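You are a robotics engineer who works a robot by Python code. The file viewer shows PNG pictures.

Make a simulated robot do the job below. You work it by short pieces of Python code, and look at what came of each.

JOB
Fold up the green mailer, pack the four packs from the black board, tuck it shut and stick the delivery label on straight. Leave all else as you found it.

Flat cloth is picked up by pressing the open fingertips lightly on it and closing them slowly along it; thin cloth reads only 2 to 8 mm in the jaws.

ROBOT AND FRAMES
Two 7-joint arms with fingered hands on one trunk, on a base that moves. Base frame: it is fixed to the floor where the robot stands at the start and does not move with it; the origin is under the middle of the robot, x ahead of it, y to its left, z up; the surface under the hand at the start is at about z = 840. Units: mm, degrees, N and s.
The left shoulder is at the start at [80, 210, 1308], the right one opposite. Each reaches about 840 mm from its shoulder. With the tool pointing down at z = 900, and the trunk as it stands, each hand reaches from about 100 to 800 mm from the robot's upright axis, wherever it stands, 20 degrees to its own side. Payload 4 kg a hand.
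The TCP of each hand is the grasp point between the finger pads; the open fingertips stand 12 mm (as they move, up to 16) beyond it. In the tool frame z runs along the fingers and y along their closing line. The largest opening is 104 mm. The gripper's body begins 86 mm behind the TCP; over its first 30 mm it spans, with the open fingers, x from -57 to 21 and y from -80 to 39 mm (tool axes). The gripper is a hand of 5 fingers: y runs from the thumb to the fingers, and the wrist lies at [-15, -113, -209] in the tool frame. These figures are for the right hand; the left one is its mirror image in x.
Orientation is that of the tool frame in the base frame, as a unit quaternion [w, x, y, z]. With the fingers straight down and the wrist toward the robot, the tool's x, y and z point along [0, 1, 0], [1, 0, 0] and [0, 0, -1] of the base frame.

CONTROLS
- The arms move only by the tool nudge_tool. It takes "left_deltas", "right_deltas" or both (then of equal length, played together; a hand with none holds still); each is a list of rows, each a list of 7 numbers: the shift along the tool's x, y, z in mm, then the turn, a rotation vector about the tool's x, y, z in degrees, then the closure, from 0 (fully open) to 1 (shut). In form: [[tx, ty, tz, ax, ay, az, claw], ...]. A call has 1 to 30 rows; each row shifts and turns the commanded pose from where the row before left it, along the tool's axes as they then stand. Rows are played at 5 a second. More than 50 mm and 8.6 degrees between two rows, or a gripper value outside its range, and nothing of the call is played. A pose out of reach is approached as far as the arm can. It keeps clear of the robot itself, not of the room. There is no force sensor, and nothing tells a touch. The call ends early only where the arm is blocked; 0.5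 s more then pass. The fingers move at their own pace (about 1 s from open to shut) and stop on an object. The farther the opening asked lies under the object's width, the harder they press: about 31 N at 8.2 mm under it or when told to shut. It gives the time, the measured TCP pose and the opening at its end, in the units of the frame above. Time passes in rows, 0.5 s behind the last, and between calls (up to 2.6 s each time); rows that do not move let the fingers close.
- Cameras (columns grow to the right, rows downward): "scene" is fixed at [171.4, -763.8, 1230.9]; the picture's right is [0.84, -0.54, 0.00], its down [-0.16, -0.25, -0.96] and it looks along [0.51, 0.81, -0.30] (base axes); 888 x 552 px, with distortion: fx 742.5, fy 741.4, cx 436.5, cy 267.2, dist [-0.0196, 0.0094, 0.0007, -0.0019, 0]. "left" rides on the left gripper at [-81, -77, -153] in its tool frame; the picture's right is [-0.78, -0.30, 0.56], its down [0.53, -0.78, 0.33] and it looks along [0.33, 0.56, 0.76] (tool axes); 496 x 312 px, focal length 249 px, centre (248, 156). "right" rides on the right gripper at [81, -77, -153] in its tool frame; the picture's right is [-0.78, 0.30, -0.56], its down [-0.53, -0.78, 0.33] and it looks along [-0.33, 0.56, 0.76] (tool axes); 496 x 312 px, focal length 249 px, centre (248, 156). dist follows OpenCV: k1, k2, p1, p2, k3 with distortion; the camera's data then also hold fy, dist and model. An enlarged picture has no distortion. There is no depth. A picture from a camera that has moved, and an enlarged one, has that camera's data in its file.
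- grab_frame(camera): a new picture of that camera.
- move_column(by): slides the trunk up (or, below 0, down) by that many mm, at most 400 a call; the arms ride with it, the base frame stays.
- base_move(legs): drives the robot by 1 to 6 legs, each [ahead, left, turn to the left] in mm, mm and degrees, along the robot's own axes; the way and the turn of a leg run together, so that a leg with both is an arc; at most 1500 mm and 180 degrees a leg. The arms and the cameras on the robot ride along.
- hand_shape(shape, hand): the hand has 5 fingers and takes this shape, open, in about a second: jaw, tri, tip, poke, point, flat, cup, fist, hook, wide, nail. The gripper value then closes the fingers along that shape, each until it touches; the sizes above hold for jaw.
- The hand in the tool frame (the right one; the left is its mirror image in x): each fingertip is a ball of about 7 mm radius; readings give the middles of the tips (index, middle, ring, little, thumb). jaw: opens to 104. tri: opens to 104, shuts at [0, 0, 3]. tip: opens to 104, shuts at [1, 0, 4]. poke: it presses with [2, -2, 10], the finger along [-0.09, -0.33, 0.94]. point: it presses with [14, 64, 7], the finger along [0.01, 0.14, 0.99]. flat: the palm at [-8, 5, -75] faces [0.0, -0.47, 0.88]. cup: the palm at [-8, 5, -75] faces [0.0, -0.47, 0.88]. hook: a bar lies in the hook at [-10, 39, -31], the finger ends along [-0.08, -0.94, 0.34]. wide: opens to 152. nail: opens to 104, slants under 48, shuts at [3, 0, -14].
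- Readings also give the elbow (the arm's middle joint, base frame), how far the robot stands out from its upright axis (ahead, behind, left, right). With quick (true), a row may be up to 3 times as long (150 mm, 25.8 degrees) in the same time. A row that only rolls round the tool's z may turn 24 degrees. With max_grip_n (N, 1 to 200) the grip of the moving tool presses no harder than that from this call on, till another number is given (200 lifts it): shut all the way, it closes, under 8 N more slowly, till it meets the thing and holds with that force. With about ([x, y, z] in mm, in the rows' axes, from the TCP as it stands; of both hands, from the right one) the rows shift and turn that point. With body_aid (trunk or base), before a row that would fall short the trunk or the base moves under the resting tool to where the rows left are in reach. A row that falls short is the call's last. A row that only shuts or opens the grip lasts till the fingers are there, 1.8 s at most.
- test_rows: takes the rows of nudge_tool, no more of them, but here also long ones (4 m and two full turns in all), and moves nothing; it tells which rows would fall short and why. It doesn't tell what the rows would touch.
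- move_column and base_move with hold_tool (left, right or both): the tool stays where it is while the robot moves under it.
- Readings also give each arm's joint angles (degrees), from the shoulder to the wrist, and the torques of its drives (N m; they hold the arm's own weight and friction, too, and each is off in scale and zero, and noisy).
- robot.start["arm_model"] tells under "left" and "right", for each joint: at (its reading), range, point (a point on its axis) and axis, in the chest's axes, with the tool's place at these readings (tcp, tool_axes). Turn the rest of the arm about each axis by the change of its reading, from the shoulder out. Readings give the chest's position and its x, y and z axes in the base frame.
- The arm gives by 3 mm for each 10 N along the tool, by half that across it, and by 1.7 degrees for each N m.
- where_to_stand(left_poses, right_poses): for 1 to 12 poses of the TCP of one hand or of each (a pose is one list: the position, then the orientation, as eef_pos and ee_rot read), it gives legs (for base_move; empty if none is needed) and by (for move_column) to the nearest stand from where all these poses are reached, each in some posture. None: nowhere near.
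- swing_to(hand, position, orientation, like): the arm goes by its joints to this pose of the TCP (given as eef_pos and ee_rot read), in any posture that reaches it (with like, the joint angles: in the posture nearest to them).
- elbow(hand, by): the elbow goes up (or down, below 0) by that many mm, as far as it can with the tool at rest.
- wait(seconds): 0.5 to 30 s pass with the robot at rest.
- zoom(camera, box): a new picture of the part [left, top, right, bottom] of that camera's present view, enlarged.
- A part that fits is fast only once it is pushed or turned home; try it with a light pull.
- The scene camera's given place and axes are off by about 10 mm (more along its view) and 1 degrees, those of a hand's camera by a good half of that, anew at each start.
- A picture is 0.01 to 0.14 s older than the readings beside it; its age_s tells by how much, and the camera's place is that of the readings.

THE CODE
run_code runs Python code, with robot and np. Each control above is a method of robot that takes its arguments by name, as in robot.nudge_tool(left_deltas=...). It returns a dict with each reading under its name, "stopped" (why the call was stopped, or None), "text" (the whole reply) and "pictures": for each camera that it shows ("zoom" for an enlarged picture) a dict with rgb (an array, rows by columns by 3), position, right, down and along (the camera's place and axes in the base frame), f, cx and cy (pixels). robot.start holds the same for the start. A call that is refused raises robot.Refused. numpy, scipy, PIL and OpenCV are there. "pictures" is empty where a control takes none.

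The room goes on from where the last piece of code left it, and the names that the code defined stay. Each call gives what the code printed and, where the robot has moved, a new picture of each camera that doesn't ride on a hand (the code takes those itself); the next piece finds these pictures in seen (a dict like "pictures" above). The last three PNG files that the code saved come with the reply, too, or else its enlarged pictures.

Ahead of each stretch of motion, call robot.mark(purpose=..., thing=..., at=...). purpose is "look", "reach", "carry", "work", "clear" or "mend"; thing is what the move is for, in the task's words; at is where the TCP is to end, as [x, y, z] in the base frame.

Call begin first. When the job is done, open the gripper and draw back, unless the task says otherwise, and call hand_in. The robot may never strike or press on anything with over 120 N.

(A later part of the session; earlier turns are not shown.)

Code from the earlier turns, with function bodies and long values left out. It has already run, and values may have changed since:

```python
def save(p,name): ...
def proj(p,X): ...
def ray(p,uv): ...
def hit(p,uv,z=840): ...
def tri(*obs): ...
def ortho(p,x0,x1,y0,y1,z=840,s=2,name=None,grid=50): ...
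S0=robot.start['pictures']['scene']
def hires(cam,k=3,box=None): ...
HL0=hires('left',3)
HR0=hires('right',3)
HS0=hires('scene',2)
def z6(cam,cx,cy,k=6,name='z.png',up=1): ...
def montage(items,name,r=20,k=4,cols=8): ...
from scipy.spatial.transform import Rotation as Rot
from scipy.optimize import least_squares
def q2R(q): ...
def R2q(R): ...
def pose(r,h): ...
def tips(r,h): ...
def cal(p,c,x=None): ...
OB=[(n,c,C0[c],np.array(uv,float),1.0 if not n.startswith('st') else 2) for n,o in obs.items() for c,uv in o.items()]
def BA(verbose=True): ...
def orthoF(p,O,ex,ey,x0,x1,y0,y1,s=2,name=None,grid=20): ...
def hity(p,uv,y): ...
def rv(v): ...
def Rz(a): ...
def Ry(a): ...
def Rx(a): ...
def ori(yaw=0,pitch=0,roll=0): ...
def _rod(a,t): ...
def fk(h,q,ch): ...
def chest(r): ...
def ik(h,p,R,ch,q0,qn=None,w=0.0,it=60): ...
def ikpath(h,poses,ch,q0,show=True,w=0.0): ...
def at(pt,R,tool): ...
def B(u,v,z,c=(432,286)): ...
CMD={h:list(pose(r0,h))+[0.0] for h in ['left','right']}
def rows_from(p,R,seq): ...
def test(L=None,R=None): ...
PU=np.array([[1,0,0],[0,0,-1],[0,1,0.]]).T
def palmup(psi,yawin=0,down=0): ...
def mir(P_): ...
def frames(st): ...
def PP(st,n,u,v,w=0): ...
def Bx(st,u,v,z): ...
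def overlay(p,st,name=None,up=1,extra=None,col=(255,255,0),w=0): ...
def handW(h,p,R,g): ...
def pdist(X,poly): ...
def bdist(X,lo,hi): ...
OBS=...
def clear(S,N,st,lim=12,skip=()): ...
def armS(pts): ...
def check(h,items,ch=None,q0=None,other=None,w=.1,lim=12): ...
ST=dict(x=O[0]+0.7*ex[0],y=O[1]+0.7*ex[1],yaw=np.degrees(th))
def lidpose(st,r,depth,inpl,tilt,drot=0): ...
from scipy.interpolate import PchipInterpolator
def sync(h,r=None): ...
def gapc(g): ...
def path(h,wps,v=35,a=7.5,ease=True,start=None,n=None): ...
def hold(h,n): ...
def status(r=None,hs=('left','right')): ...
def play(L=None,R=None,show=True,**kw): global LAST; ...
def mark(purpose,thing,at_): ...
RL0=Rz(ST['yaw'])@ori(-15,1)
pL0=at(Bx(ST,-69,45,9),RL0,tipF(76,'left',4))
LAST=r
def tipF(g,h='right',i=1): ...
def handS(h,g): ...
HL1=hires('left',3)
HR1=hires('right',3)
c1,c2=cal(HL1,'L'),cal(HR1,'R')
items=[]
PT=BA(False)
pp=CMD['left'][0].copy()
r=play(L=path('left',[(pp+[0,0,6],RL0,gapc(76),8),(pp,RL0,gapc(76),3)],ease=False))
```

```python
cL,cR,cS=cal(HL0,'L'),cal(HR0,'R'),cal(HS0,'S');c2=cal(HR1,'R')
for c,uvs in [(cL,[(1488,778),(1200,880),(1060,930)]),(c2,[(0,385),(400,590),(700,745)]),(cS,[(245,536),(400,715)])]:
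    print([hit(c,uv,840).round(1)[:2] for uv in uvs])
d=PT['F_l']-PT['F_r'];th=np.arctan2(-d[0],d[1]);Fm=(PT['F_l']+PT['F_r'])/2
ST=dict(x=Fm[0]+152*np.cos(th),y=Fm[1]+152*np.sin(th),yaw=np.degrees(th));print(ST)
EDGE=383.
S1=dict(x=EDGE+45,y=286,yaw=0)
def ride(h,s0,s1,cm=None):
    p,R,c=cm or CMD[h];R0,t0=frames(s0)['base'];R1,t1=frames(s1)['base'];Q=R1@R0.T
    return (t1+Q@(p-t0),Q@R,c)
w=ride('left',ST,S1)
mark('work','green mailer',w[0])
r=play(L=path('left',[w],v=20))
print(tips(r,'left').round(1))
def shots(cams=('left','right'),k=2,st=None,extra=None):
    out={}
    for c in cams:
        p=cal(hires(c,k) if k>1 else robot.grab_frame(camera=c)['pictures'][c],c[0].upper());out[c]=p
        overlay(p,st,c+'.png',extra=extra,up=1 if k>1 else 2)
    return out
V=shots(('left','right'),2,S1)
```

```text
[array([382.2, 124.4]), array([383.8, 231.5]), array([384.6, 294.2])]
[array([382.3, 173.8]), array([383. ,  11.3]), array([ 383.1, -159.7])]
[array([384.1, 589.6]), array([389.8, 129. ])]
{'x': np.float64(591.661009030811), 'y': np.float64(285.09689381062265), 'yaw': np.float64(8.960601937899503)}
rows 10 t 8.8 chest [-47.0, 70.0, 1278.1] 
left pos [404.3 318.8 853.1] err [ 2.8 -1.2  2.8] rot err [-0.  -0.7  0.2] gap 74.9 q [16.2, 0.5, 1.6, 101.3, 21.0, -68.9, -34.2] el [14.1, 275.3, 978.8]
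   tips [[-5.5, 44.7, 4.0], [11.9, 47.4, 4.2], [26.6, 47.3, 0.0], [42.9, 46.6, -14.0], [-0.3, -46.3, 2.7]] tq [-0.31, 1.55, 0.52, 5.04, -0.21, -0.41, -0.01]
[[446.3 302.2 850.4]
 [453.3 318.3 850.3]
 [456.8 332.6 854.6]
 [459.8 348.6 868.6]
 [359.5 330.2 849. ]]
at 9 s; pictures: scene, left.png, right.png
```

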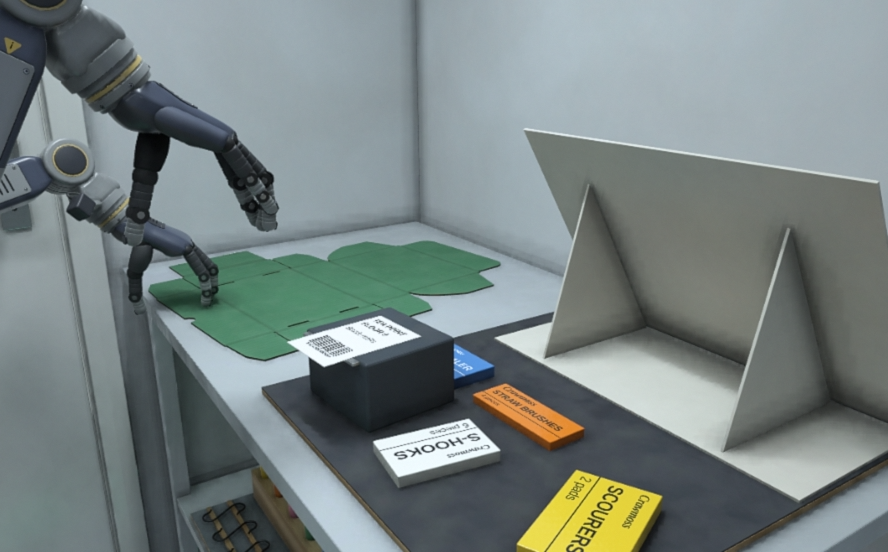

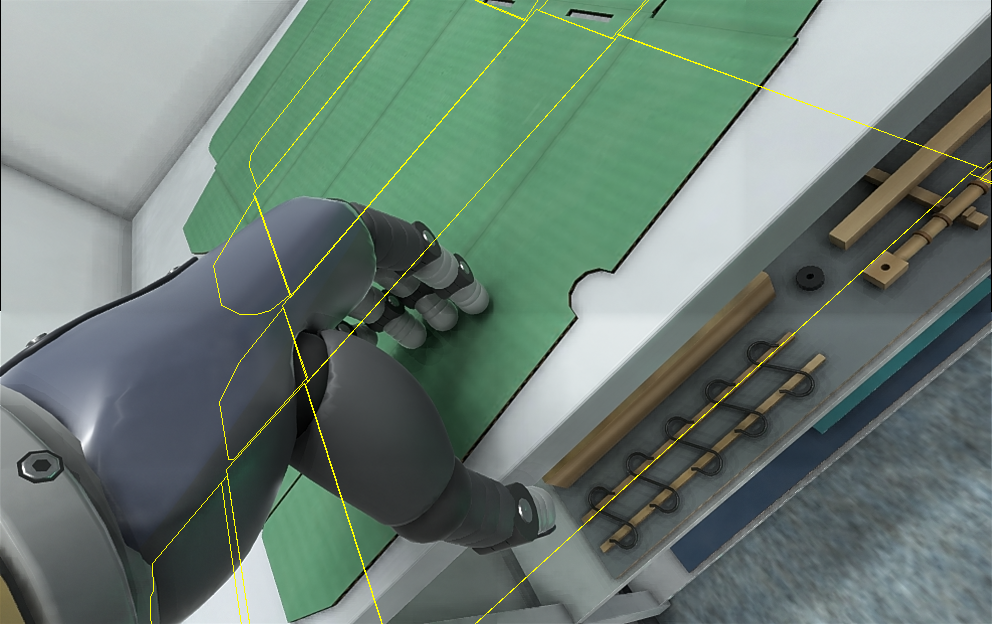

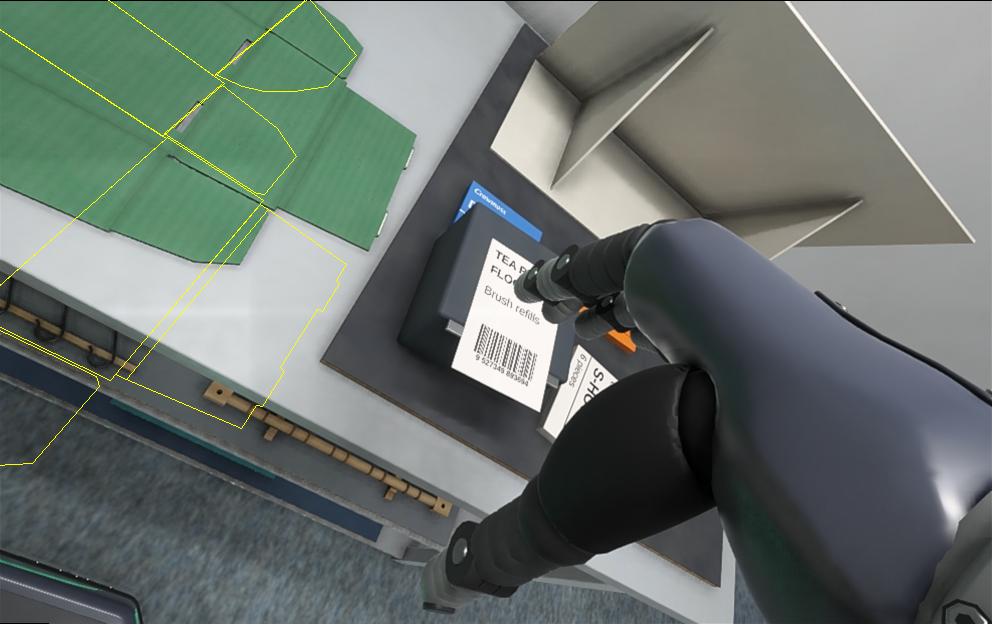

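```python
def fit(st,keys,picks,show=True):
    "picks: (panel,(u,v[,w]),picture,uv)"
    def res(x):
        s=dict(st,**dict(zip(keys,x)));T=frames(s);o=[]
        for n,c,p,uv in picks:
            X=T[n][0]@np.array(list(c)+[1.5]*(3-len(c)),float)+T[n][1]
            o+=list((proj(p,X)-uv)*np.linalg.norm(X-p['position'])/p['f'])
        return np.r_[o,0.01*(x-x0)]
    x0=np.array([st.get(k,0.) for k in keys],float)
    s=least_squares(res,x0);out=dict(st,**{k:round(float(v),2) for k,v in zip(keys,s.x)})
    if show: print({k:out[k] for k in keys},'res mm',np.linalg.norm(s.fun[:2*len(picks)].reshape(-1,2),axis=1).round(1))
    return out
l,r_=V['left'],V['right']
ST=fit(ST,['x','y','yaw'],[('F',(-152,-11),l,(614,270)),('F',(-152,11),l,(576,317)),('F',(-152,-120.5),l,(797,39)),('Ri',(-73,-273.6),r_,(369,250)),('Ri',(73,-273.6),r_,(416,134)),('FR',(-133.5,-194.5),r_,(239,264)),('F',(-152,-120.5),r_,(108,231))])
print('door plate',hity(cal(S0,'S'),(20,205),605).round(0),hity(cal(S0,'S'),(0,230),605).round(0))
S1=dict(x=EDGE+45,y=283,yaw=0)
def pullpose(h,st,back=0,up=0,yaw=0):
    s=1 if h=='left' else -1
    R=ori(yaw,-4);return at(Bx(st,75.5+5.8+back,s*229,5.5+up),R,tipF(76,h,1)),R
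for h,y0,y1 in (('left',ST['yaw']+2,3),('right',ST['yaw'],0)):
    check(h,[('pre',*pullpose(h,ST,8,12,y0),76,ST),('on',*pullpose(h,ST,0,0,y0),76,ST),('end',*pullpose(h,S1,0,0,y1),76,S1)],w=0.03)
z6('scene',70,200,4,'a.png');
```

```text
{'x': 558.55, 'y': 284.35, 'yaw': 8.0} res mm [3.1 2.1 1.5 0.6 0.6 2.2 2.3]
door plate [245. 605. 968.] [211. 605. 931.]
pre      [ 25  45   5  47   8 -61 -21]  el [ 210  361 1052] wr [ 473  503 1083] ['table:mid_tip 12'] 
on       [ 25  43   4  48   9 -60 -21]  el [ 202  359 1045] wr [ 465  502 1071] ['BL:idx_tip 11', 'Lo:idx_tip 9', 'Ls:idx_tip 4', 'Li:mid_tip 0', 'table:mid_tip -0'] 
end      [ 29  26   8  74  15 -72 -35]  el [ 132  334 1001] wr [ 366  509 1071] ['BL:idx_tip 11', 'Lo:idx_tip 9', 'Ls:idx_tip 4', 'Li:mid_tip 0', 'table:mid_tip -0'] 
pre      [-19  57  -5  26  -5 -51  17]  el [ 258  -64 1098] wr [ 538   46 1083] ['table:mid_tip 12'] 
on       [-19  55  -4  28  -6 -51  17]  el [ 251  -66 1088] wr [ 530   45 1071] ['BR:idx_tip 11', 'Ro:idx_tip 8', 'Rs:idx_tip 4', 'Ri:idx_tip -0', 'table:mid_tip -0'] 
end      [-22  23 -10  79 -14 -73  33]  el [ 121 -107  994] wr [ 366   50 1071] ['BR:idx_tip 11', 'Ro:idx_tip 8', 'Rs:idx_tip 4', 'Ri:idx_tip -0', 'table:mid_tip -0']
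at 9 s; pictures: a.png
```

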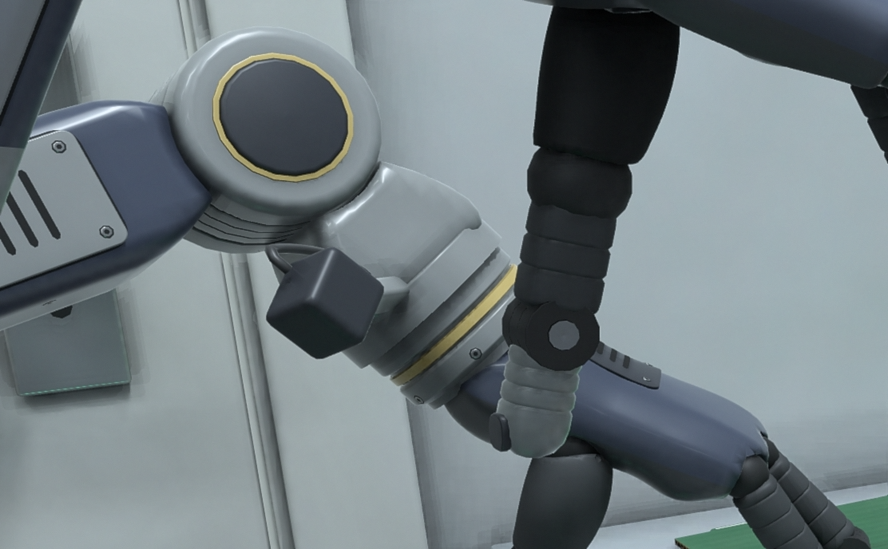

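```python
CMD['right'][0]=np.array([359.9,-52.2,1051.0])
def pullpose(h,st,back=0,up=0):
    s=1 if h=='left' else -1
    R=ori(st['yaw']*0.6+(0 if s>0 else 3),-4,10 if s>0 else -5);return at(Bx(st,75.6+5.8+back,s*220,4.9+up),R,tipF(76,h,0)),R
c=gapc(76);W={}
for h in ('left','right'):
    check(h,[('pre',*pullpose(h,ST,9,14),76,ST),('end',*pullpose(h,S1),76,S1)],w=0.03)
pl,Rl=pullpose('left',ST,9,14);pr,Rr=pullpose('right',ST,9,14)
WL_=[(CMD['left'][0]+[8,6,28],CMD['left'][1],c,20),(pl+[-25,-20,25],Rl,c),(pl,Rl,c,20),(*pullpose('left',ST,8,0),c,8)]
WR_=[(pr+[-40,-15,70],Rr,c),(pr,Rr,c,20),(*pullpose('right',ST,8,0),c,8)]
a=path('left',WL_);b=path('right',WR_);n=max(len(a),len(b))
mark('mend','green mailer',WL_[-1][0])
r=play(L=path('left',WL_,n=n),R=path('right',WR_,n=n))
print(tips(r,'left').round(1)[:3],tips(r,'right').round(1)[:3])
V=shots(('left','right'),2,ST)
```

```text
pre      [ 24  44   1  50   3 -59 -24]  el [ 206  359 1047] wr [ 476  485 1084] [] 
end      [ 29  24   4  77   9 -68 -37]  el [121 328 996] wr [ 366  485 1070] ['Ls:idx_tip 11', 'Li:idx_tip -1', 'table:idx_tip -1'] 
pre      [-20  58  -8  25  -9 -52  20]  el [ 261  -61 1103] wr [ 537   58 1085] [] 
end      [-22  23 -12  78 -16 -74  30]  el [ 124 -107  995] wr [ 366   54 1071] ['Rs:idx_tip 11', 'Ri:idx_tip -1', 'table:idx_tip -1'] 
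rows 16 t 12.5 chest [-47.2, 70.9, 1279.3] 
left pos [572.6 515.8 854.7] err [1.  0.1 0.7] rot err [-0.1 -0.3  0.1] gap 73.5 q [22.9, 42.3, 4.3, 49.4, 1.6, -57.2, -25.6] el [204.7, 349.5, 1044.5]
   tips [[-5.5, 44.7, 4.0], [11.2, 44.6, 3.9], [26.6, 47.3, 0.0], [42.9, 46.6, -14.0], [-0.3, -46.3, 2.7]] tq [-1.6, 10.27, 0.13, 6.28, -0.05, 0.51, 0.06]
right pos [635.1  67.8 854.1] err [0.9 0.3 0.6] rot err [-0.1 -0.2  0.1] gap 79.0 q [-19.6, 57.3, -8.6, 24.0, -8.7, -50.8, 20.5] el [262.1, -61.5, 1100.2]
   tips [[6.2, 45.3, 4.3], [-10.5, 44.9, 4.6], [-27.5, 45.3, 0.2], [-42.3, 47.3, -14.0], [0.3, -46.3, 3.1]] tq [0.85, 14.04, -0.2, 5.41, -0.25, 0.27, -0.04]
[[617.1 515.4 847. ]
 [615.6 531.8 849.9]
 [617.3 546.5 856.2]] [[678.8  79.4 846.3]
 [680.7  62.9 847.5]
 [683.7  46.6 853.4]]
at 12 s; pictures: scene, left.png, right.png
```

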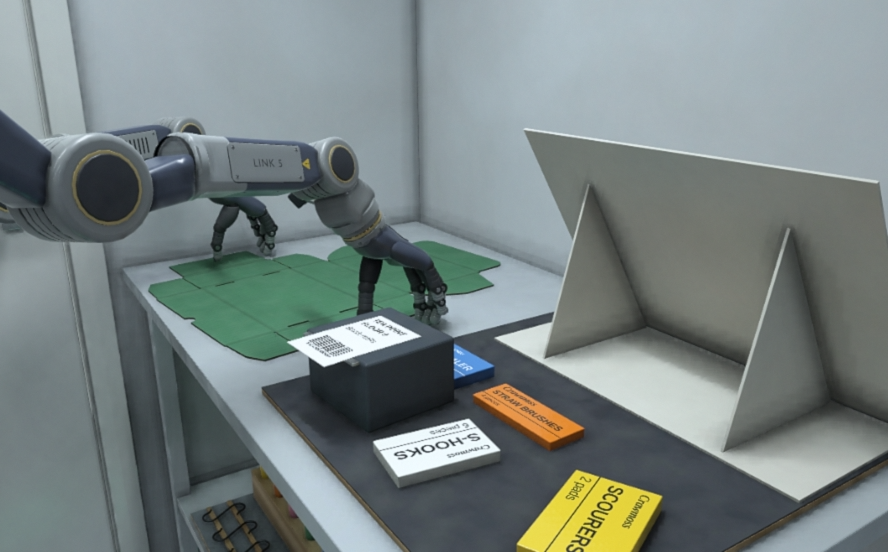

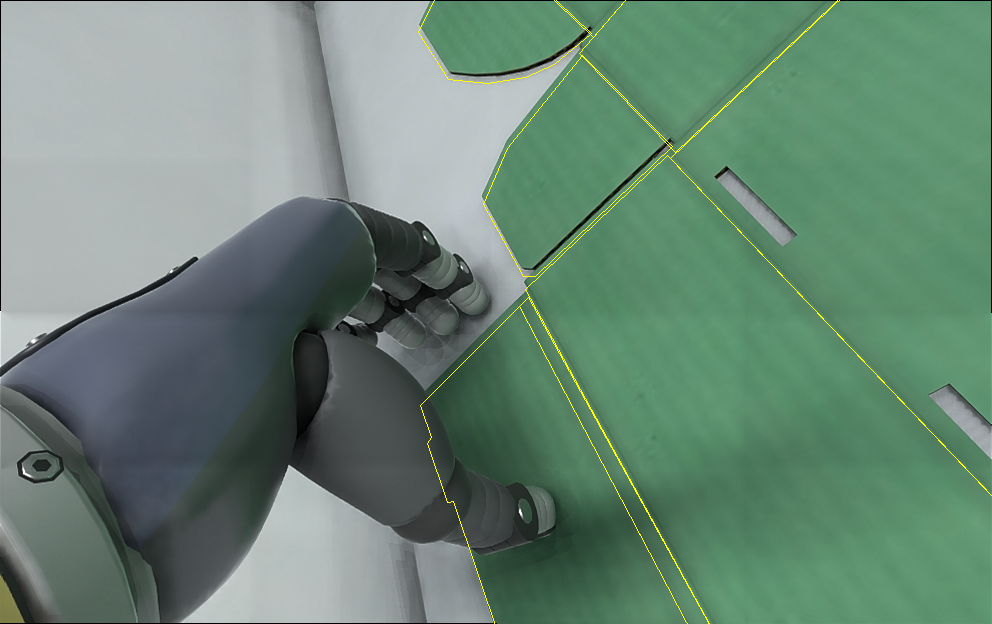

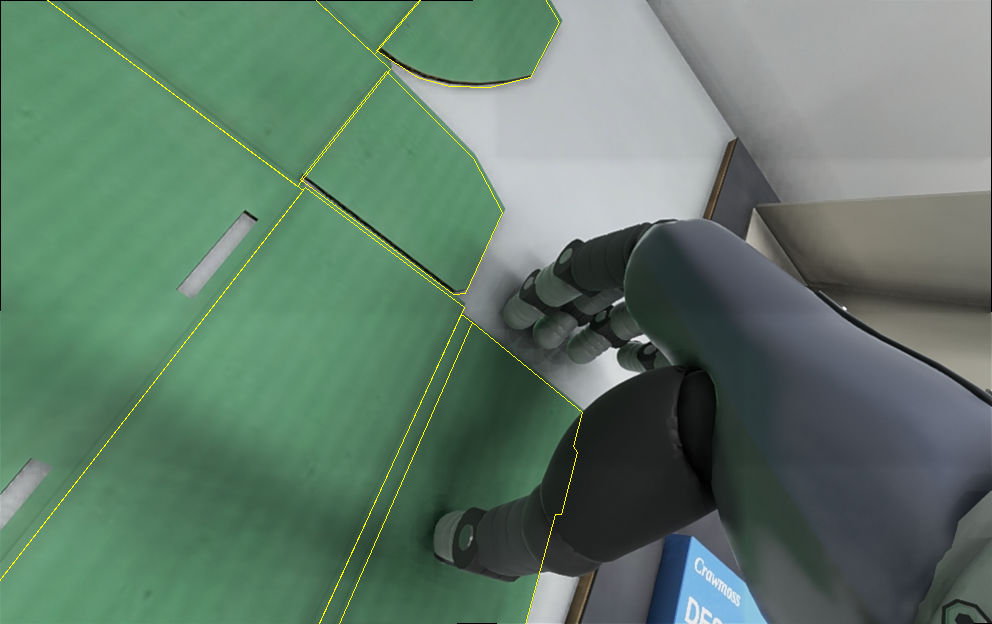

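```python
WL_=[(*pullpose('left',ST,0,-0.3),c,5),(*pullpose('left',S1,-0.5,-0.3),c,16)]
WR_=[(*pullpose('right',ST,0,-0.3),c,5),(*pullpose('right',S1,-0.5,-0.3),c,16)]
n=max(len(path('left',WL_)),len(path('right',WR_)))
mark('work','green mailer',WL_[-1][0])
r=play(L=path('left',WL_,n=n),R=path('right',WR_,n=n))
print(tips(r,'left').round(1)[:3],tips(r,'right').round(1)[:3])
V=shots(('left','right'),2,S1)
```

```text
rows 14 t 15.8 chest [-46.7, 70.4, 1279.0] 
left pos [465.9 506.4 855.4] err [ 1.6 -1.4  1.7] rot err [-0.2 -0.5  0.1] gap 73.6 q [27.5, 23.2, 5.7, 77.9, 9.0, -68.0, -37.1] el [118.2, 321.2, 995.1]
   tips [[-5.6, 43.8, 4.2], [11.2, 44.6, 3.9], [26.6, 47.3, 0.0], [42.9, 46.6, -14.0], [-0.3, -46.3, 2.7]] tq [-0.33, 7.24, 0.38, 5.49, -0.19, 0.01, -0.03]
right pos [464.6  56.1 854.7] err [0.  0.8 1.5] rot err [ 0.2 -0.3  0.1] gap 78.7 q [-22.5, 22.6, -10.7, 79.1, -16.3, -74.3, 29.6] el [123.5, -105.4, 995.3]
   tips [[5.3, 45.9, 4.1], [-10.5, 44.9, 4.6], [-27.5, 45.3, 0.2], [-42.3, 47.3, -14.0], [0.3, -46.3, 3.1]] tq [1.13, 6.6, 0.06, 4.3, -0.2, -0.43, -0.17]
[[509.4 502.2 847.7]
 [510.1 518.7 850.8]
 [513.  533.3 857.1]] [[509.8  63.2 847.2]
 [509.6  47.4 848.1]
 [511.2  30.9 853.9]]
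at 16 s; pictures: scene, left.png, right.png
```

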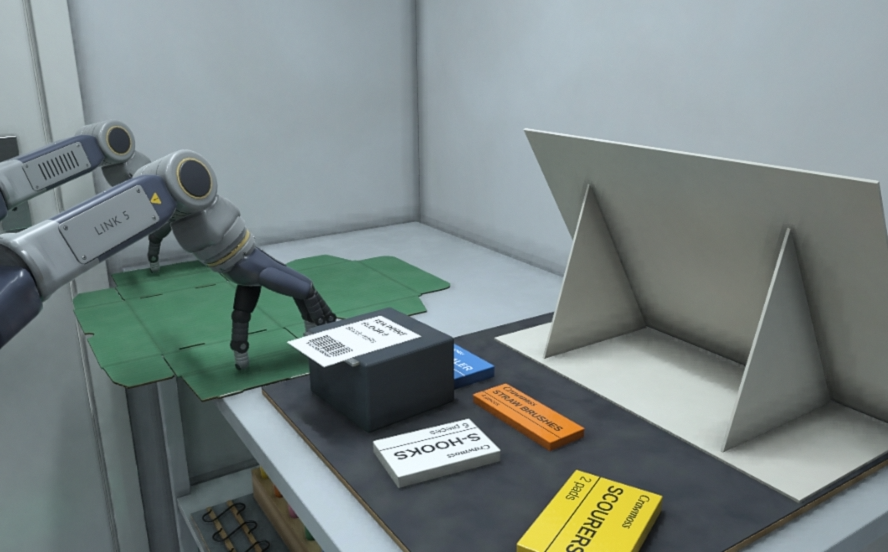

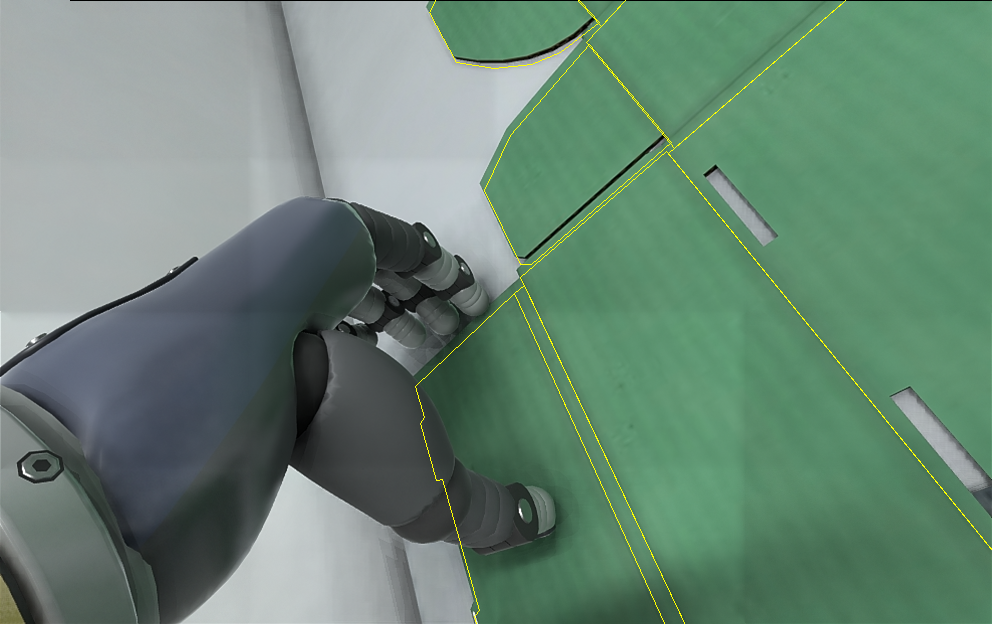

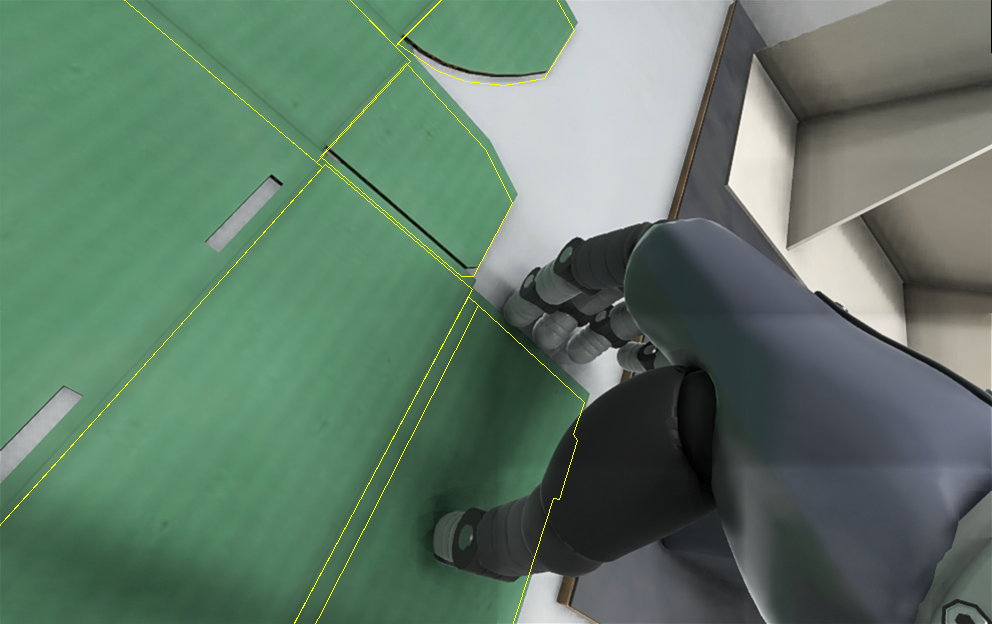

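```python
l,r_=V['left'],V['right']
ST=fit(S1,['x','y','yaw'],[('BL',(133.5,194.5),l,(480,183)),('base',(58,114.7),l,(716,166)),('base',(25.5,114.7),l,(778,237)),('BR',(133.5,-194.5),r_,(517,193)),('base',(58,-114.7),r_,(273,175)),('base',(25.5,-114.7),r_,(205,242)),('Ri',(73,-273.6),r_,(589,394)),('WR',(277.5,-176),r_,(577,22))])
RL=ori(-14,0.6);pL=at(Bx(ST,-71,45,8.7-3.2),RL,tipF(76,'left',4))
SAW=dict(ST,saw=16)
c=gapc(76)
wl=ride('left',ST,SAW,(pL,RL,c))
WL_=[(CMD['left'][0]+[0,-8,18],CMD['left'][1],c,12),(pL+[8,25,24],RL,c),(pL+[0,0,7],RL,c,14),(pL,RL,c,3.5),wl+(4,)]
Rpre=Ry(-14)@Rz(-20)@Rx(-8)@PU
ppre=Bx(SAW,240,-205,-8)
WR_=[(CMD['right'][0]+[3,0,22],CMD['right'][1],c,12),(np.array([560,70,945.]),ori(10,0,45),c),(ppre+[-8,-5,22],Ry(-35)@Rz(-20)@Rx(-15)@PU,gapc(70)),(ppre,Rpre,gapc(70),15)]
a=path('left',WL_);b=path('right',WR_);print(len(a),len(b))
def seqcheck(h,seq,states,step=2,**k):
    if isinstance(states,dict): states=[states]*len(seq)
    idx=sorted(set(list(range(0,len(seq),step))+[len(seq)-1]))
    return check(h,[(str(i),seq[i][0],seq[i][1],104*(1-seq[i][2]),states[i]) for i in idx],**k)
seqcheck('left',a,[ST]*(len(a)-3)+[SAW]*3,w=.02);seqcheck('right',b,[ST]*12+[SAW]*(len(b)-12),w=.02)
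test(L=a,R=b[:30]);
```

```text
{'x': 432.1, 'y': 283.55, 'yaw': 0.15} res mm [1.4 1.2 1.1 1.  0.9 1.8 0.9 1.1]
15 31
0        [ 28  24   5  78   9 -69 -37]  el [122 327 996] wr [ 366  485 1074] ['Ls:idx_tip 10', 'Li:idx_tip 1', 'table:idx_tip 4'] 
2        [ 27  23   4  81   8 -71 -35]  el [121 324 996] wr [ 365  473 1088] [] 
4        [ 23  16   5  90  15 -75 -36]  el [ 88 303 985] wr [ 337  437 1087] [] 
6        [ 18   7   4  99  21 -76 -36]  el [ 48 284 979] wr [ 308  393 1083] [] 
8        [ 15   3   2 101  20 -72 -32]  el [ 26 278 978] wr [ 298  364 1072] ['base:mid_tip 10'] 
10       [ 15   2   2 100  19 -70 -32]  el [ 20 276 979] wr [ 297  360 1060] ['base:mid_tip -2', 'F:th_tip 2', 'table:mid_tip 1'] 
12       [ 15  -2   3 102  23 -63 -36]  el [ -1 270 980] wr [ 278  360 1049] ['base:idx -8', 'F:th_tip 5', 'table:mid_tip 5'] 
14       [ 16 -10   4 104  33 -49 -47]  el [-40 258 988] wr [ 240  360 1026] ['base:mid_tip -4', 'F:th_tip 1'] 
0        [-21  23 -12  79 -16 -75  30]  el [ 125 -108  996] wr [ 366   54 1074] ['Rs:idx_tip 12', 'Ri:idx_tip -1', 'table:idx_tip 2'] 
2        [-21  24 -12  80 -15 -77  29]  el [ 131 -105  998] wr [ 368   54 1090] [] 
4        [-20  26 -10  82 -11 -77  26]  el [ 137 -105 1000] wr [ 378   38 1108] [] 
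6        [-17  26  -4  83   3 -72  19]  el [ 142 -108 1002] wr [ 401   -9 1119] [] 
8        [-14  29   4  78  21 -67   9]  el [ 153 -108 1007] wr [ 432  -62 1110] [] 
10       [-13  33  13  68  35 -66   0]  el [ 173 -102 1017] wr [ 464  -98 1089] [] 
12       [-14  38  19  59  39 -66  -4]  el [ 192  -95 1030] wr [ 489 -113 1075] [] 
14       [-14  41  24  52  41 -66  -2]  el [ 205  -89 1040] wr [ 504 -120 1061] ['disp:palm 29'] 
16       [-14  42  28  48  41 -63   5]  el [ 212  -85 1046] wr [ 510 -123 1048] ['disp:palm 18'] 
18       [-15  43  31  46  41 -60  16]  el [ 212  -80 1047] wr [ 510 -120 1037] ['disp:palm 7'] 
20       [-17  42  33  46  39 -56  30]  el [ 208  -75 1045] wr [ 505 -112 1030] ['disp:palm -1'] 
22       [-19  42  34  47  36 -53  46]  el [ 203  -68 1044] wr [ 501 -101 1028] ['disp:palm 2'] 
24       [-21  42  35  47  32 -50  61]  el [ 201  -62 1044] wr [ 500  -90 1028] ['disp:palm 11'] 
26       [-22  43  37  46  30 -50  71]  el [ 203  -57 1048] wr [ 502  -82 1028] ['disp:palm 18'] 
28       [-18  49  37  35  26 -55  78]  el [ 232  -64 1070] wr [ 530  -89 1032] ['disp:palm 17'] 
30       [-12  55  35  24  24 -57  80]  el [ 258  -78 1093] wr [ 552  -95 1032] ['disp:palm 16'] 
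every row is in reach
left fingertips at the last pose, as now bent (base frame): [[441.0, 299.0, 864.0], [446.0, 316.0, 866.0], [450.0, 331.0, 871.0], [450.0, 346.0, 886.0], [359.0, 327.0, 841.0]]
right fingertips at the last pose, as now bent (base frame): [[679.0, 74.0, 874.0], [663.0, 80.0, 870.0], [647.0, 82.0, 866.0], [628.0, 74.0, 861.0], [652.0, 88.0, 961.0]]
at 16 s; pictures: scene
```

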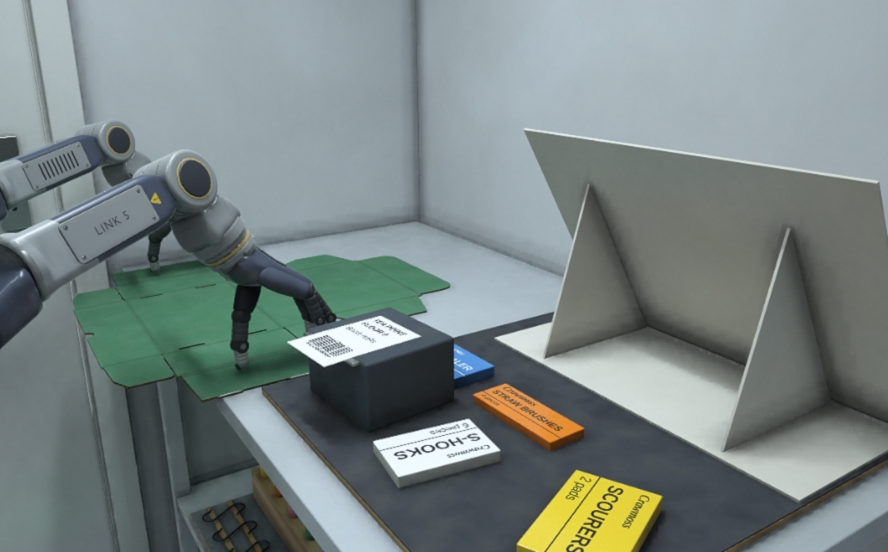

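```python
print([hit(cS,uv,923).round(0)[:2] for uv in [(781,615),(908,673),(728,727),(618,660)]],[hit(cS,uv,847).round(0)[:2] for uv in [(738,865),(908,803),(622,783)]])
Rpre=Ry(-18)@Rz(-20)@Rx(-14)@PU
ppre=Bx(SAW,240,-200,0)+[0,0,22]
WR_=[(CMD['right'][0]+[3,0,22],CMD['right'][1],c,12),(np.array([560,75,975.]),ori(12,0,42),c),(ppre+[-12,0,30],Ry(-42)@Rz(-20)@Rx(-20)@PU,gapc(70)),(ppre,Rpre,gapc(70),15)]
b=path('right',WR_,a=8);print(len(b),ppre)
seqcheck('right',b,[ST]*12+[SAW]*(len(b)-12),w=.02,step=4)
a=path('left',WL_,n=22)
mark('work','green mailer',wl[0])
r=play(L=a,R=b)
print(tips(r,'left').round(1))
V=shots(('scene','right'),2,SAW)
```

```text
[array([568., -45.]), array([ 581., -158.]), array([ 472., -165.]), array([462., -56.])] [array([ 475., -164.]), array([ 582., -156.]), array([463., -49.])]
31 [660.98982453  84.1790032  943.27274863]
0        [-21  23 -12  79 -16 -75  30]  el [ 125 -108  995] wr [ 366   54 1073] ['Rs:idx_tip 12', 'Ri:idx_tip -1', 'table:idx_tip 2'] 
4        [-20  26 -10  82 -11 -78  26]  el [ 139 -104 1001] wr [ 378   40 1112] [] 
8        [-14  33   4  78  21 -72  10]  el [ 171 -103 1016] wr [ 442  -59 1138] [] 
12       [-13  40  17  61  38 -70  -1]  el [ 203  -93 1037] wr [ 495 -106 1107] [] 
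16       [-16  41  26  54  41 -64   9]  el [ 206  -81 1043] wr [ 504 -114 1073] [] 
20       [-21  38  31  56  39 -53  36]  el [ 188  -68 1033] wr [ 487  -95 1053] ['disp:palm 26'] 
24       [-27  38  33  58  28 -47  71]  el [ 178  -53 1032] wr [ 477  -65 1057] [] 
28       [-23  47  35  47  19 -57  87]  el [ 216  -50 1061] wr [ 516  -68 1071] [] 
30       [-19  52  34  38  18 -61  89]  el [ 241  -58 1081] wr [ 541  -76 1073] [] 
rows 31 t 23.6 chest [-49.1, 69.0, 1278.8] 
left pos [402.4 316.2 861.4] err [ 0.6 -1.1  5.4] rot err [0.1 0.4 0.1] gap 71.9 q [18.1, -10.4, 1.9, 105.3, 31.9, -50.7, -45.6] el [-40.7, 256.8, 987.2]
   tips [[-5.6, 43.8, 4.2], [10.9, 44.0, 4.5], [26.6, 47.3, 0.0], [42.9, 46.6, -14.0], [-0.1, -44.4, 3.4]] tq [-0.78, -0.71, 0.58, 3.09, -0.42, 0.22, -0.13]
right pos [659.5  85.4 945. ] err [-1.5  1.2  1.7] rot err [ 0.   0.2 -0.2] gap 72.2 q [-17.1, 50.3, 27.7, 39.9, 21.5, -61.5, 91.3] el [235.7, -66.4, 1071.6]
   tips [[5.7, 42.3, 3.8], [-11.8, 41.8, 4.1], [-26.9, 42.6, -0.1], [-42.2, 44.1, -13.3], [-0.4, -43.5, 3.0]] tq [0.76, 14.87, -1.18, 6.11, 0.67, 0.25, -0.05]
[[443.1 300.2 868.9]
 [447.2 316.2 869.7]
 [452.6 330.6 876. ]
 [451.8 346.6 890.3]
 [361.9 326.8 846.1]]
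at 24 s; pictures: scene, scene.png, right.png
```

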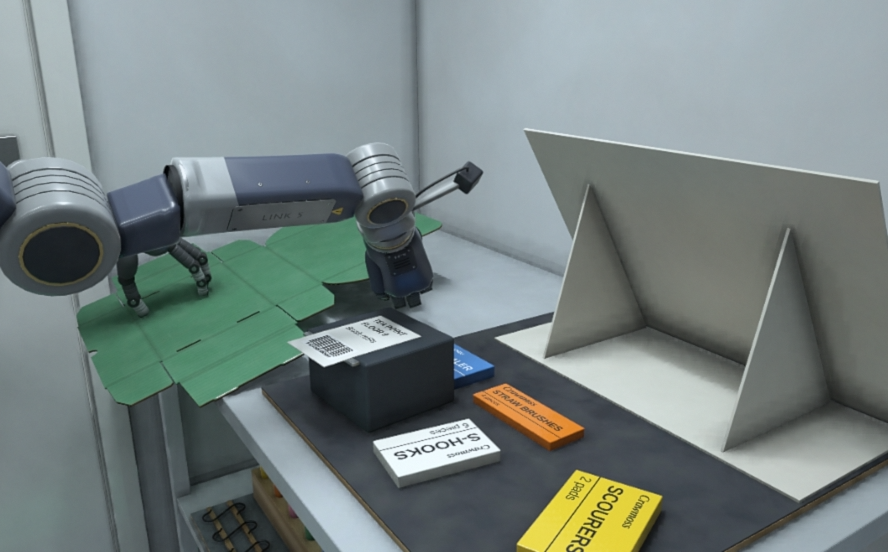

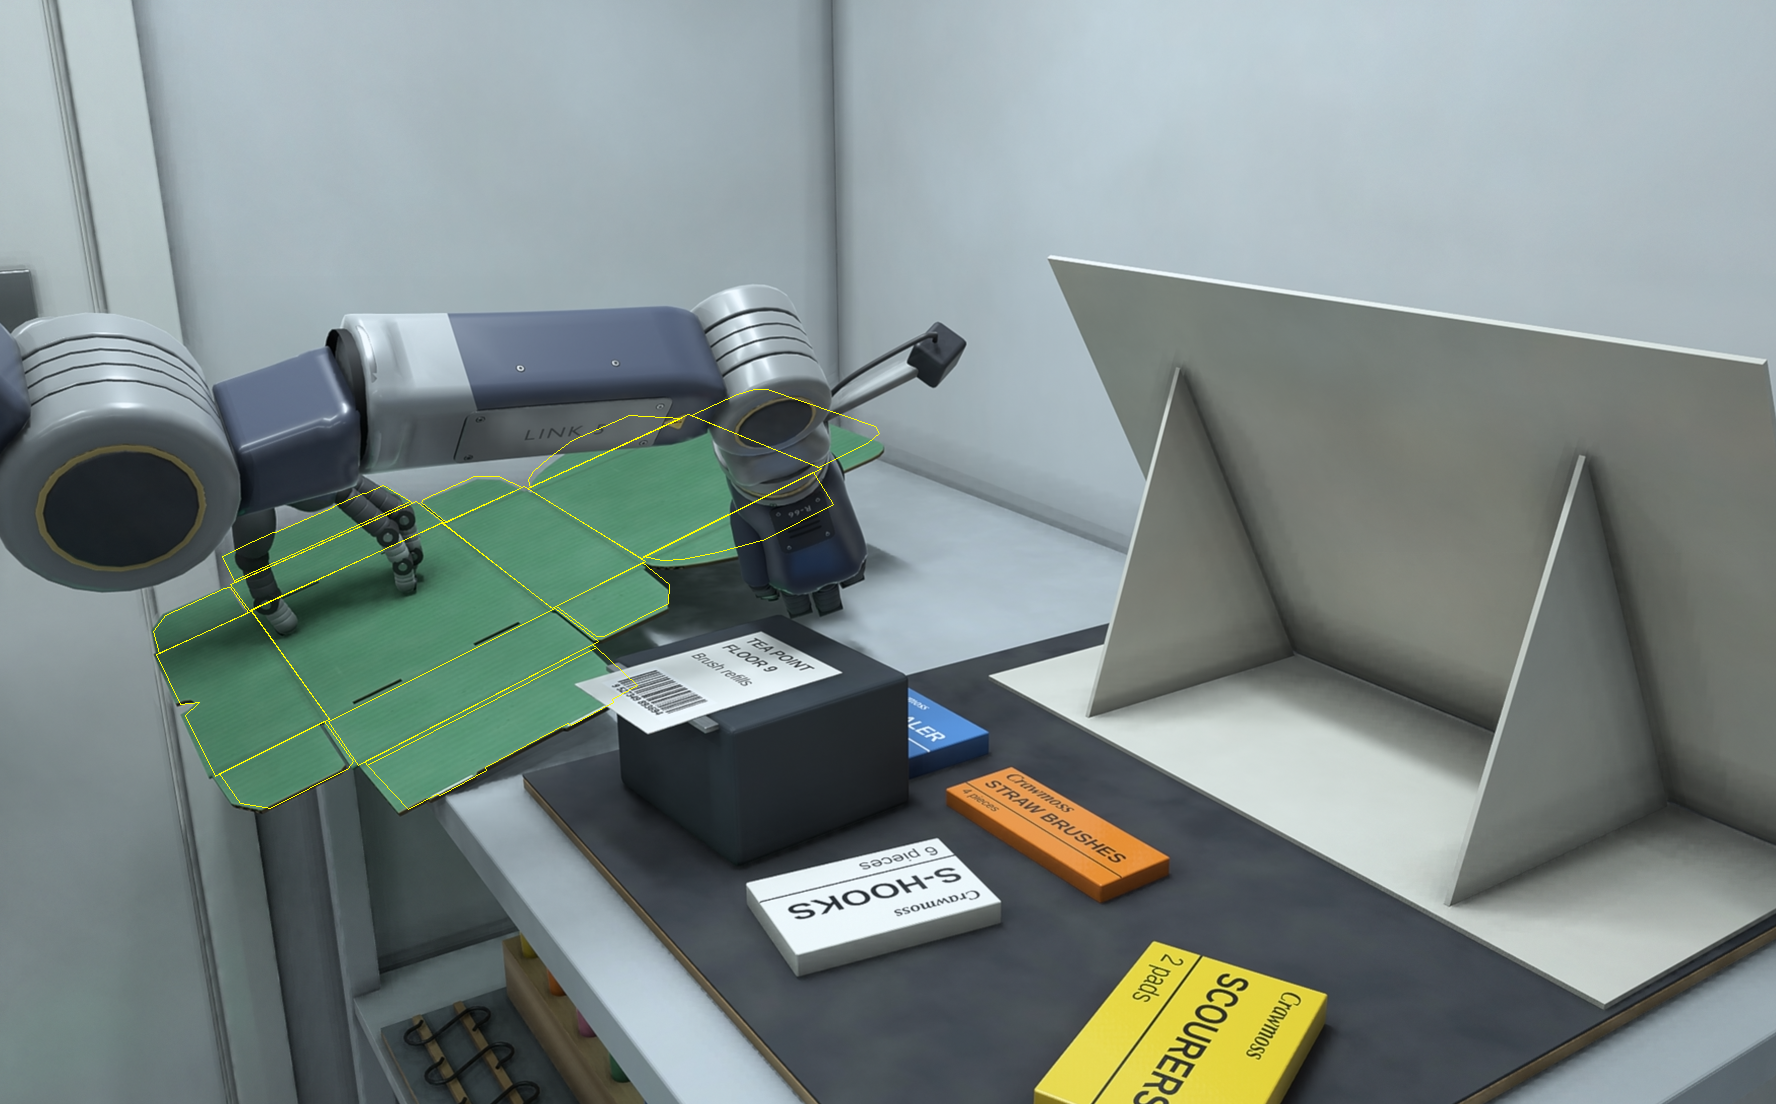

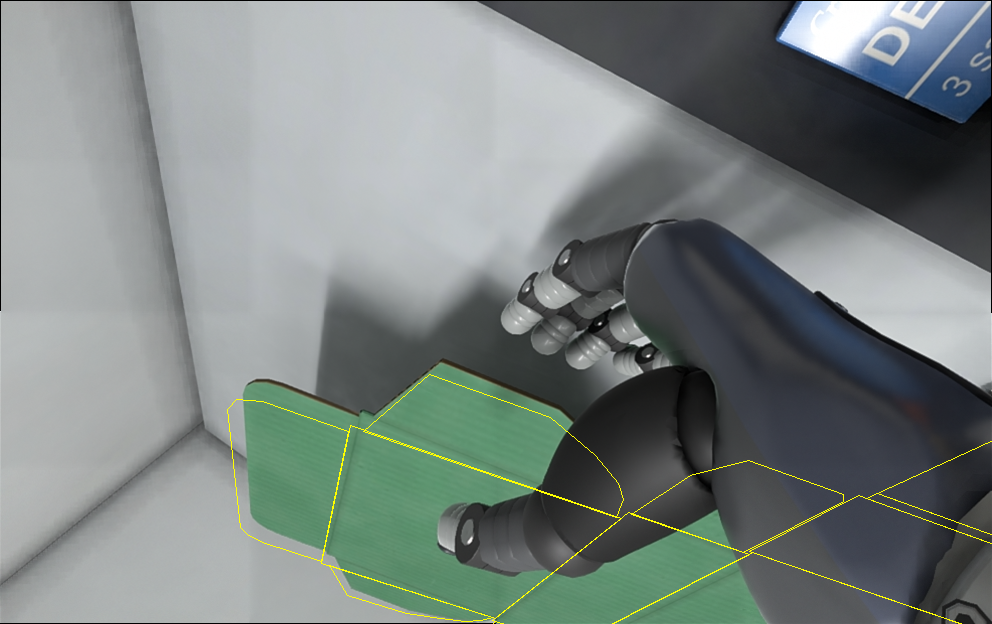

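```python
s_,r_=V['scene'],V['right']
SAW=fit(SAW,['x','y','yaw','saw','B','lid','WR'],[('Ri',(-73,-273.6),s_,(401,811)),('FR',(-133.5,-194.5),s_,(258,810)),('F',(-152,-11),s_,(182,713)),('FL',(-133.5,194.5),s_,(160,618)),('base',(-58,-114.7),s_,(353,701)),('base',(58,-119),s_,(520,624)),('BR',(133.5,-194.5),s_,(669,606)),('lid',(152,112.5),s_,(526,487)),('WR',(277.5,-176),r_,(444,362)),('lid',(307,-112.5),r_,(360,414)),('WR',(220,-176),r_,(558,407)),('lid',(307,112.5),r_,(327,556))])
print('blue',[hit(r_,uv,860.3).round(0) for uv in [(777,41),(963,122)]])
OBS['disp']=((461,-166,840),(583,-44,925))
ST=dict(x=SAW['x'],y=SAW['y'],yaw=SAW['yaw'])
def lidpose(st,r,depth,inpl,tilt,drot=0,off=0):
    Rl,tl=frames(st)['lid'];return Rl@np.array([79+r,-depth,off])+tl, Rl@Ry(-drot)@Rz(-inpl)@Rx(-tilt)@PU
it=[('in',*lidpose(SAW,158,112,16,8,3,0),44,SAW)]
for a,r,inpl,tilt,dr in [(30,156,12,8,-3),(45,150,5,5,-5),(60,142,-5,2,-6),(75,136,-15,0,-8),(95,132,-24,0,-10),(120,130,-28,0,-14)]:
    s=dict(ST,B=a);it.append((f'B{a}',*lidpose(s,r,114,inpl,tilt,dr),16,s))
o=check('right',it,w=.02)
```

```text
{'x': 429.22, 'y': 281.43, 'yaw': -0.02, 'saw': 15.42, 'B': 1.6, 'lid': -3.78, 'WR': -2.67} res mm [0.5 3.9 1.9 3.3 0.8 0.2 2.7 1.6 0.6 1.1 1.6 0.5]
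blue [array([648., -45., 860.]), array([588., -48., 860.])]
in       [-17  61  33  11  24 -47  79]  el [ 267  -55 1118] wr [ 552  -10 1033] ['WR:idx 10'] 
B30      [-22  53  35  24  29 -48  67]  el [ 238  -45 1087] wr [ 530  -17 1021] ['lid:ring_tip 6', 'WR:lit_tip 5'] 
B45      [-26  46  36  40  37 -53  53]  el [ 206  -41 1058] wr [ 505  -29 1027] ['lid:ring_tip 5', 'WR:lit_tip 4'] 
B60      [-28  40  32  51  42 -57  40]  el [ 183  -48 1038] wr [ 483  -38 1038] ['lid:mid_tip 5', 'WR:lit_tip 4'] 
B75      [-28  33  26  62  44 -58  32]  el [ 157  -63 1019] wr [ 454  -39 1054] ['lid:mid_tip 5', 'WR:ring_tip 3'] 
B95      [-27  21  13  78  46 -48  24]  el [104 -98 991] wr [ 390  -30 1054] ['lid:mid_tip 4', 'WR:ring_tip 3'] 
B120     [-20   5  -2  86  61 -26  -3]  el [  34 -140  978] wr [ 311  -24 1004] ['lid:mid_tip 4', 'WR:lit_tip 1']
at 24 s; pictures: none, as the robot has not moved
```

```python
ST=dict(x=431,y=283,yaw=0)
pin,Rin=lidpose(SAW,157,113,19,9,3,0)
g16=gapc(16)
a=path('right',[(pin+Rin@np.array([0,0,-62])+[0,0,2],Rin,gapc(60),14),(pin,Rin,gapc(36),14)])
seqcheck('right',a,SAW,w=.02,step=2)
mark('reach','green mailer lid',pin)
r=play(R=a)
arc=[]
for ang,rr,inpl,tilt,dr in [(29,156,14,8,-3),(45,150,5,5,-5),(60,142,-5,2,-6),(75,136,-15,0,-8),(100,132,-24,0,-11)]:
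    arc.append((*lidpose(dict(ST,B=ang),rr,114,inpl,tilt,dr,5),g16,5 if ang<30 else 16))
HOLD=(at(Bx(ST,19.5,18,8.7-5.5),ori(-14,-2),tipF(76,'left',0)),ori(-14,-2),gapc(76))
print(HOLD[0],pL)
b1=path('right',arc[:1],n=5,ease=False);b2=path('right',arc[1:],start=b1[-1],a=6)
mark('work','green mailer back wall',arc[-1][0])
r=play(L=path('left',[HOLD],n=5,ease=False),R=b1+b2)
V=shots(('scene','left'),2,dict(ST,B=100))
```

```text
0        [-19  51  34  38  19 -61  88]  el [ 237  -60 1079] wr [ 537  -76 1069] [] 
2        [-20  48  36  39  22 -61  85]  el [ 224  -56 1067] wr [ 523  -72 1047] [] 
4        [-22  48  36  38  23 -59  85]  el [ 221  -51 1066] wr [ 520  -57 1038] [] 
6        [-23  50  35  33  23 -55  85]  el [ 227  -46 1075] wr [ 525  -34 1034] ['BR:lit 10'] 
8        [-21  55  34  22  23 -49  85]  el [ 245  -44 1095] wr [ 538  -10 1033] ['BR:palm 9', 'WR:idx 11'] 
9        [-21  57  34  19  23 -47  85]  el [ 252  -46 1102] wr [ 542   -5 1033] ['BR:palm 10', 'WR:idx 9'] 
rows 10 t 26.2 chest [-49.2, 69.3, 1278.8] 
right pos [653.2 168.3 916.9] err [-1.6 -0.   1.6] rot err [0.2 0.1 0.1] gap 35.8 q [-21.0, 54.9, 29.0, 23.0, 26.5, -48.5, 86.7] el [248.3, -45.7, 1092.9]
   tips [[5.0, 23.8, 3.9], [-11.0, 25.0, 5.3], [-27.9, 26.5, -0.7], [-42.1, 28.3, -11.8], [0.7, -23.3, 1.9]] tq [1.23, 15.93, -0.57, 5.28, 0.66, 0.28, -0.12]
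[408.43334211 317.67207757 849.76834525] [405.48913163 317.26720233 850.18050685]
rows 20 t 30.6 chest [-48.3, 70.1, 1279.5] 
left pos [410.2 316.6 855.3] err [ 1.8 -1.1  5.5] rot err [ 0.  -1.1 -0.1] gap 76.0 q [16.1, 3.5, -0.5, 99.8, 17.8, -71.6, -30.6] el [30.1, 277.5, 980.0]
   tips [[-6.5, 45.3, 4.7], [11.0, 46.7, 4.4], [26.6, 47.3, 0.0], [42.9, 46.6, -14.0], [0.2, -45.9, 2.9]] tq [-0.95, 1.91, 0.19, 2.88, -0.49, 0.04, 0.05]
right pos [480.  168.7 972.1] err [-2.2 -0.3  1.5] rot err [ 0.2 -0.3  0.1] gap 15.7 q [-34.8, 16.3, 20.9, 82.4, 47.2, -45.2, 18.7] el [80.4, -100.0, 985.9]
   tips [[5.6, 14.9, 4.7], [-11.0, 15.9, 4.2], [-28.2, 15.8, 0.3], [-43.9, 18.1, -11.6], [-0.1, -15.7, 3.5]] tq [1.24, 7.95, -0.62, 5.58, 0.59, 0.09, -0.17]
at 31 s; pictures: scene, scene.png, left.png
```

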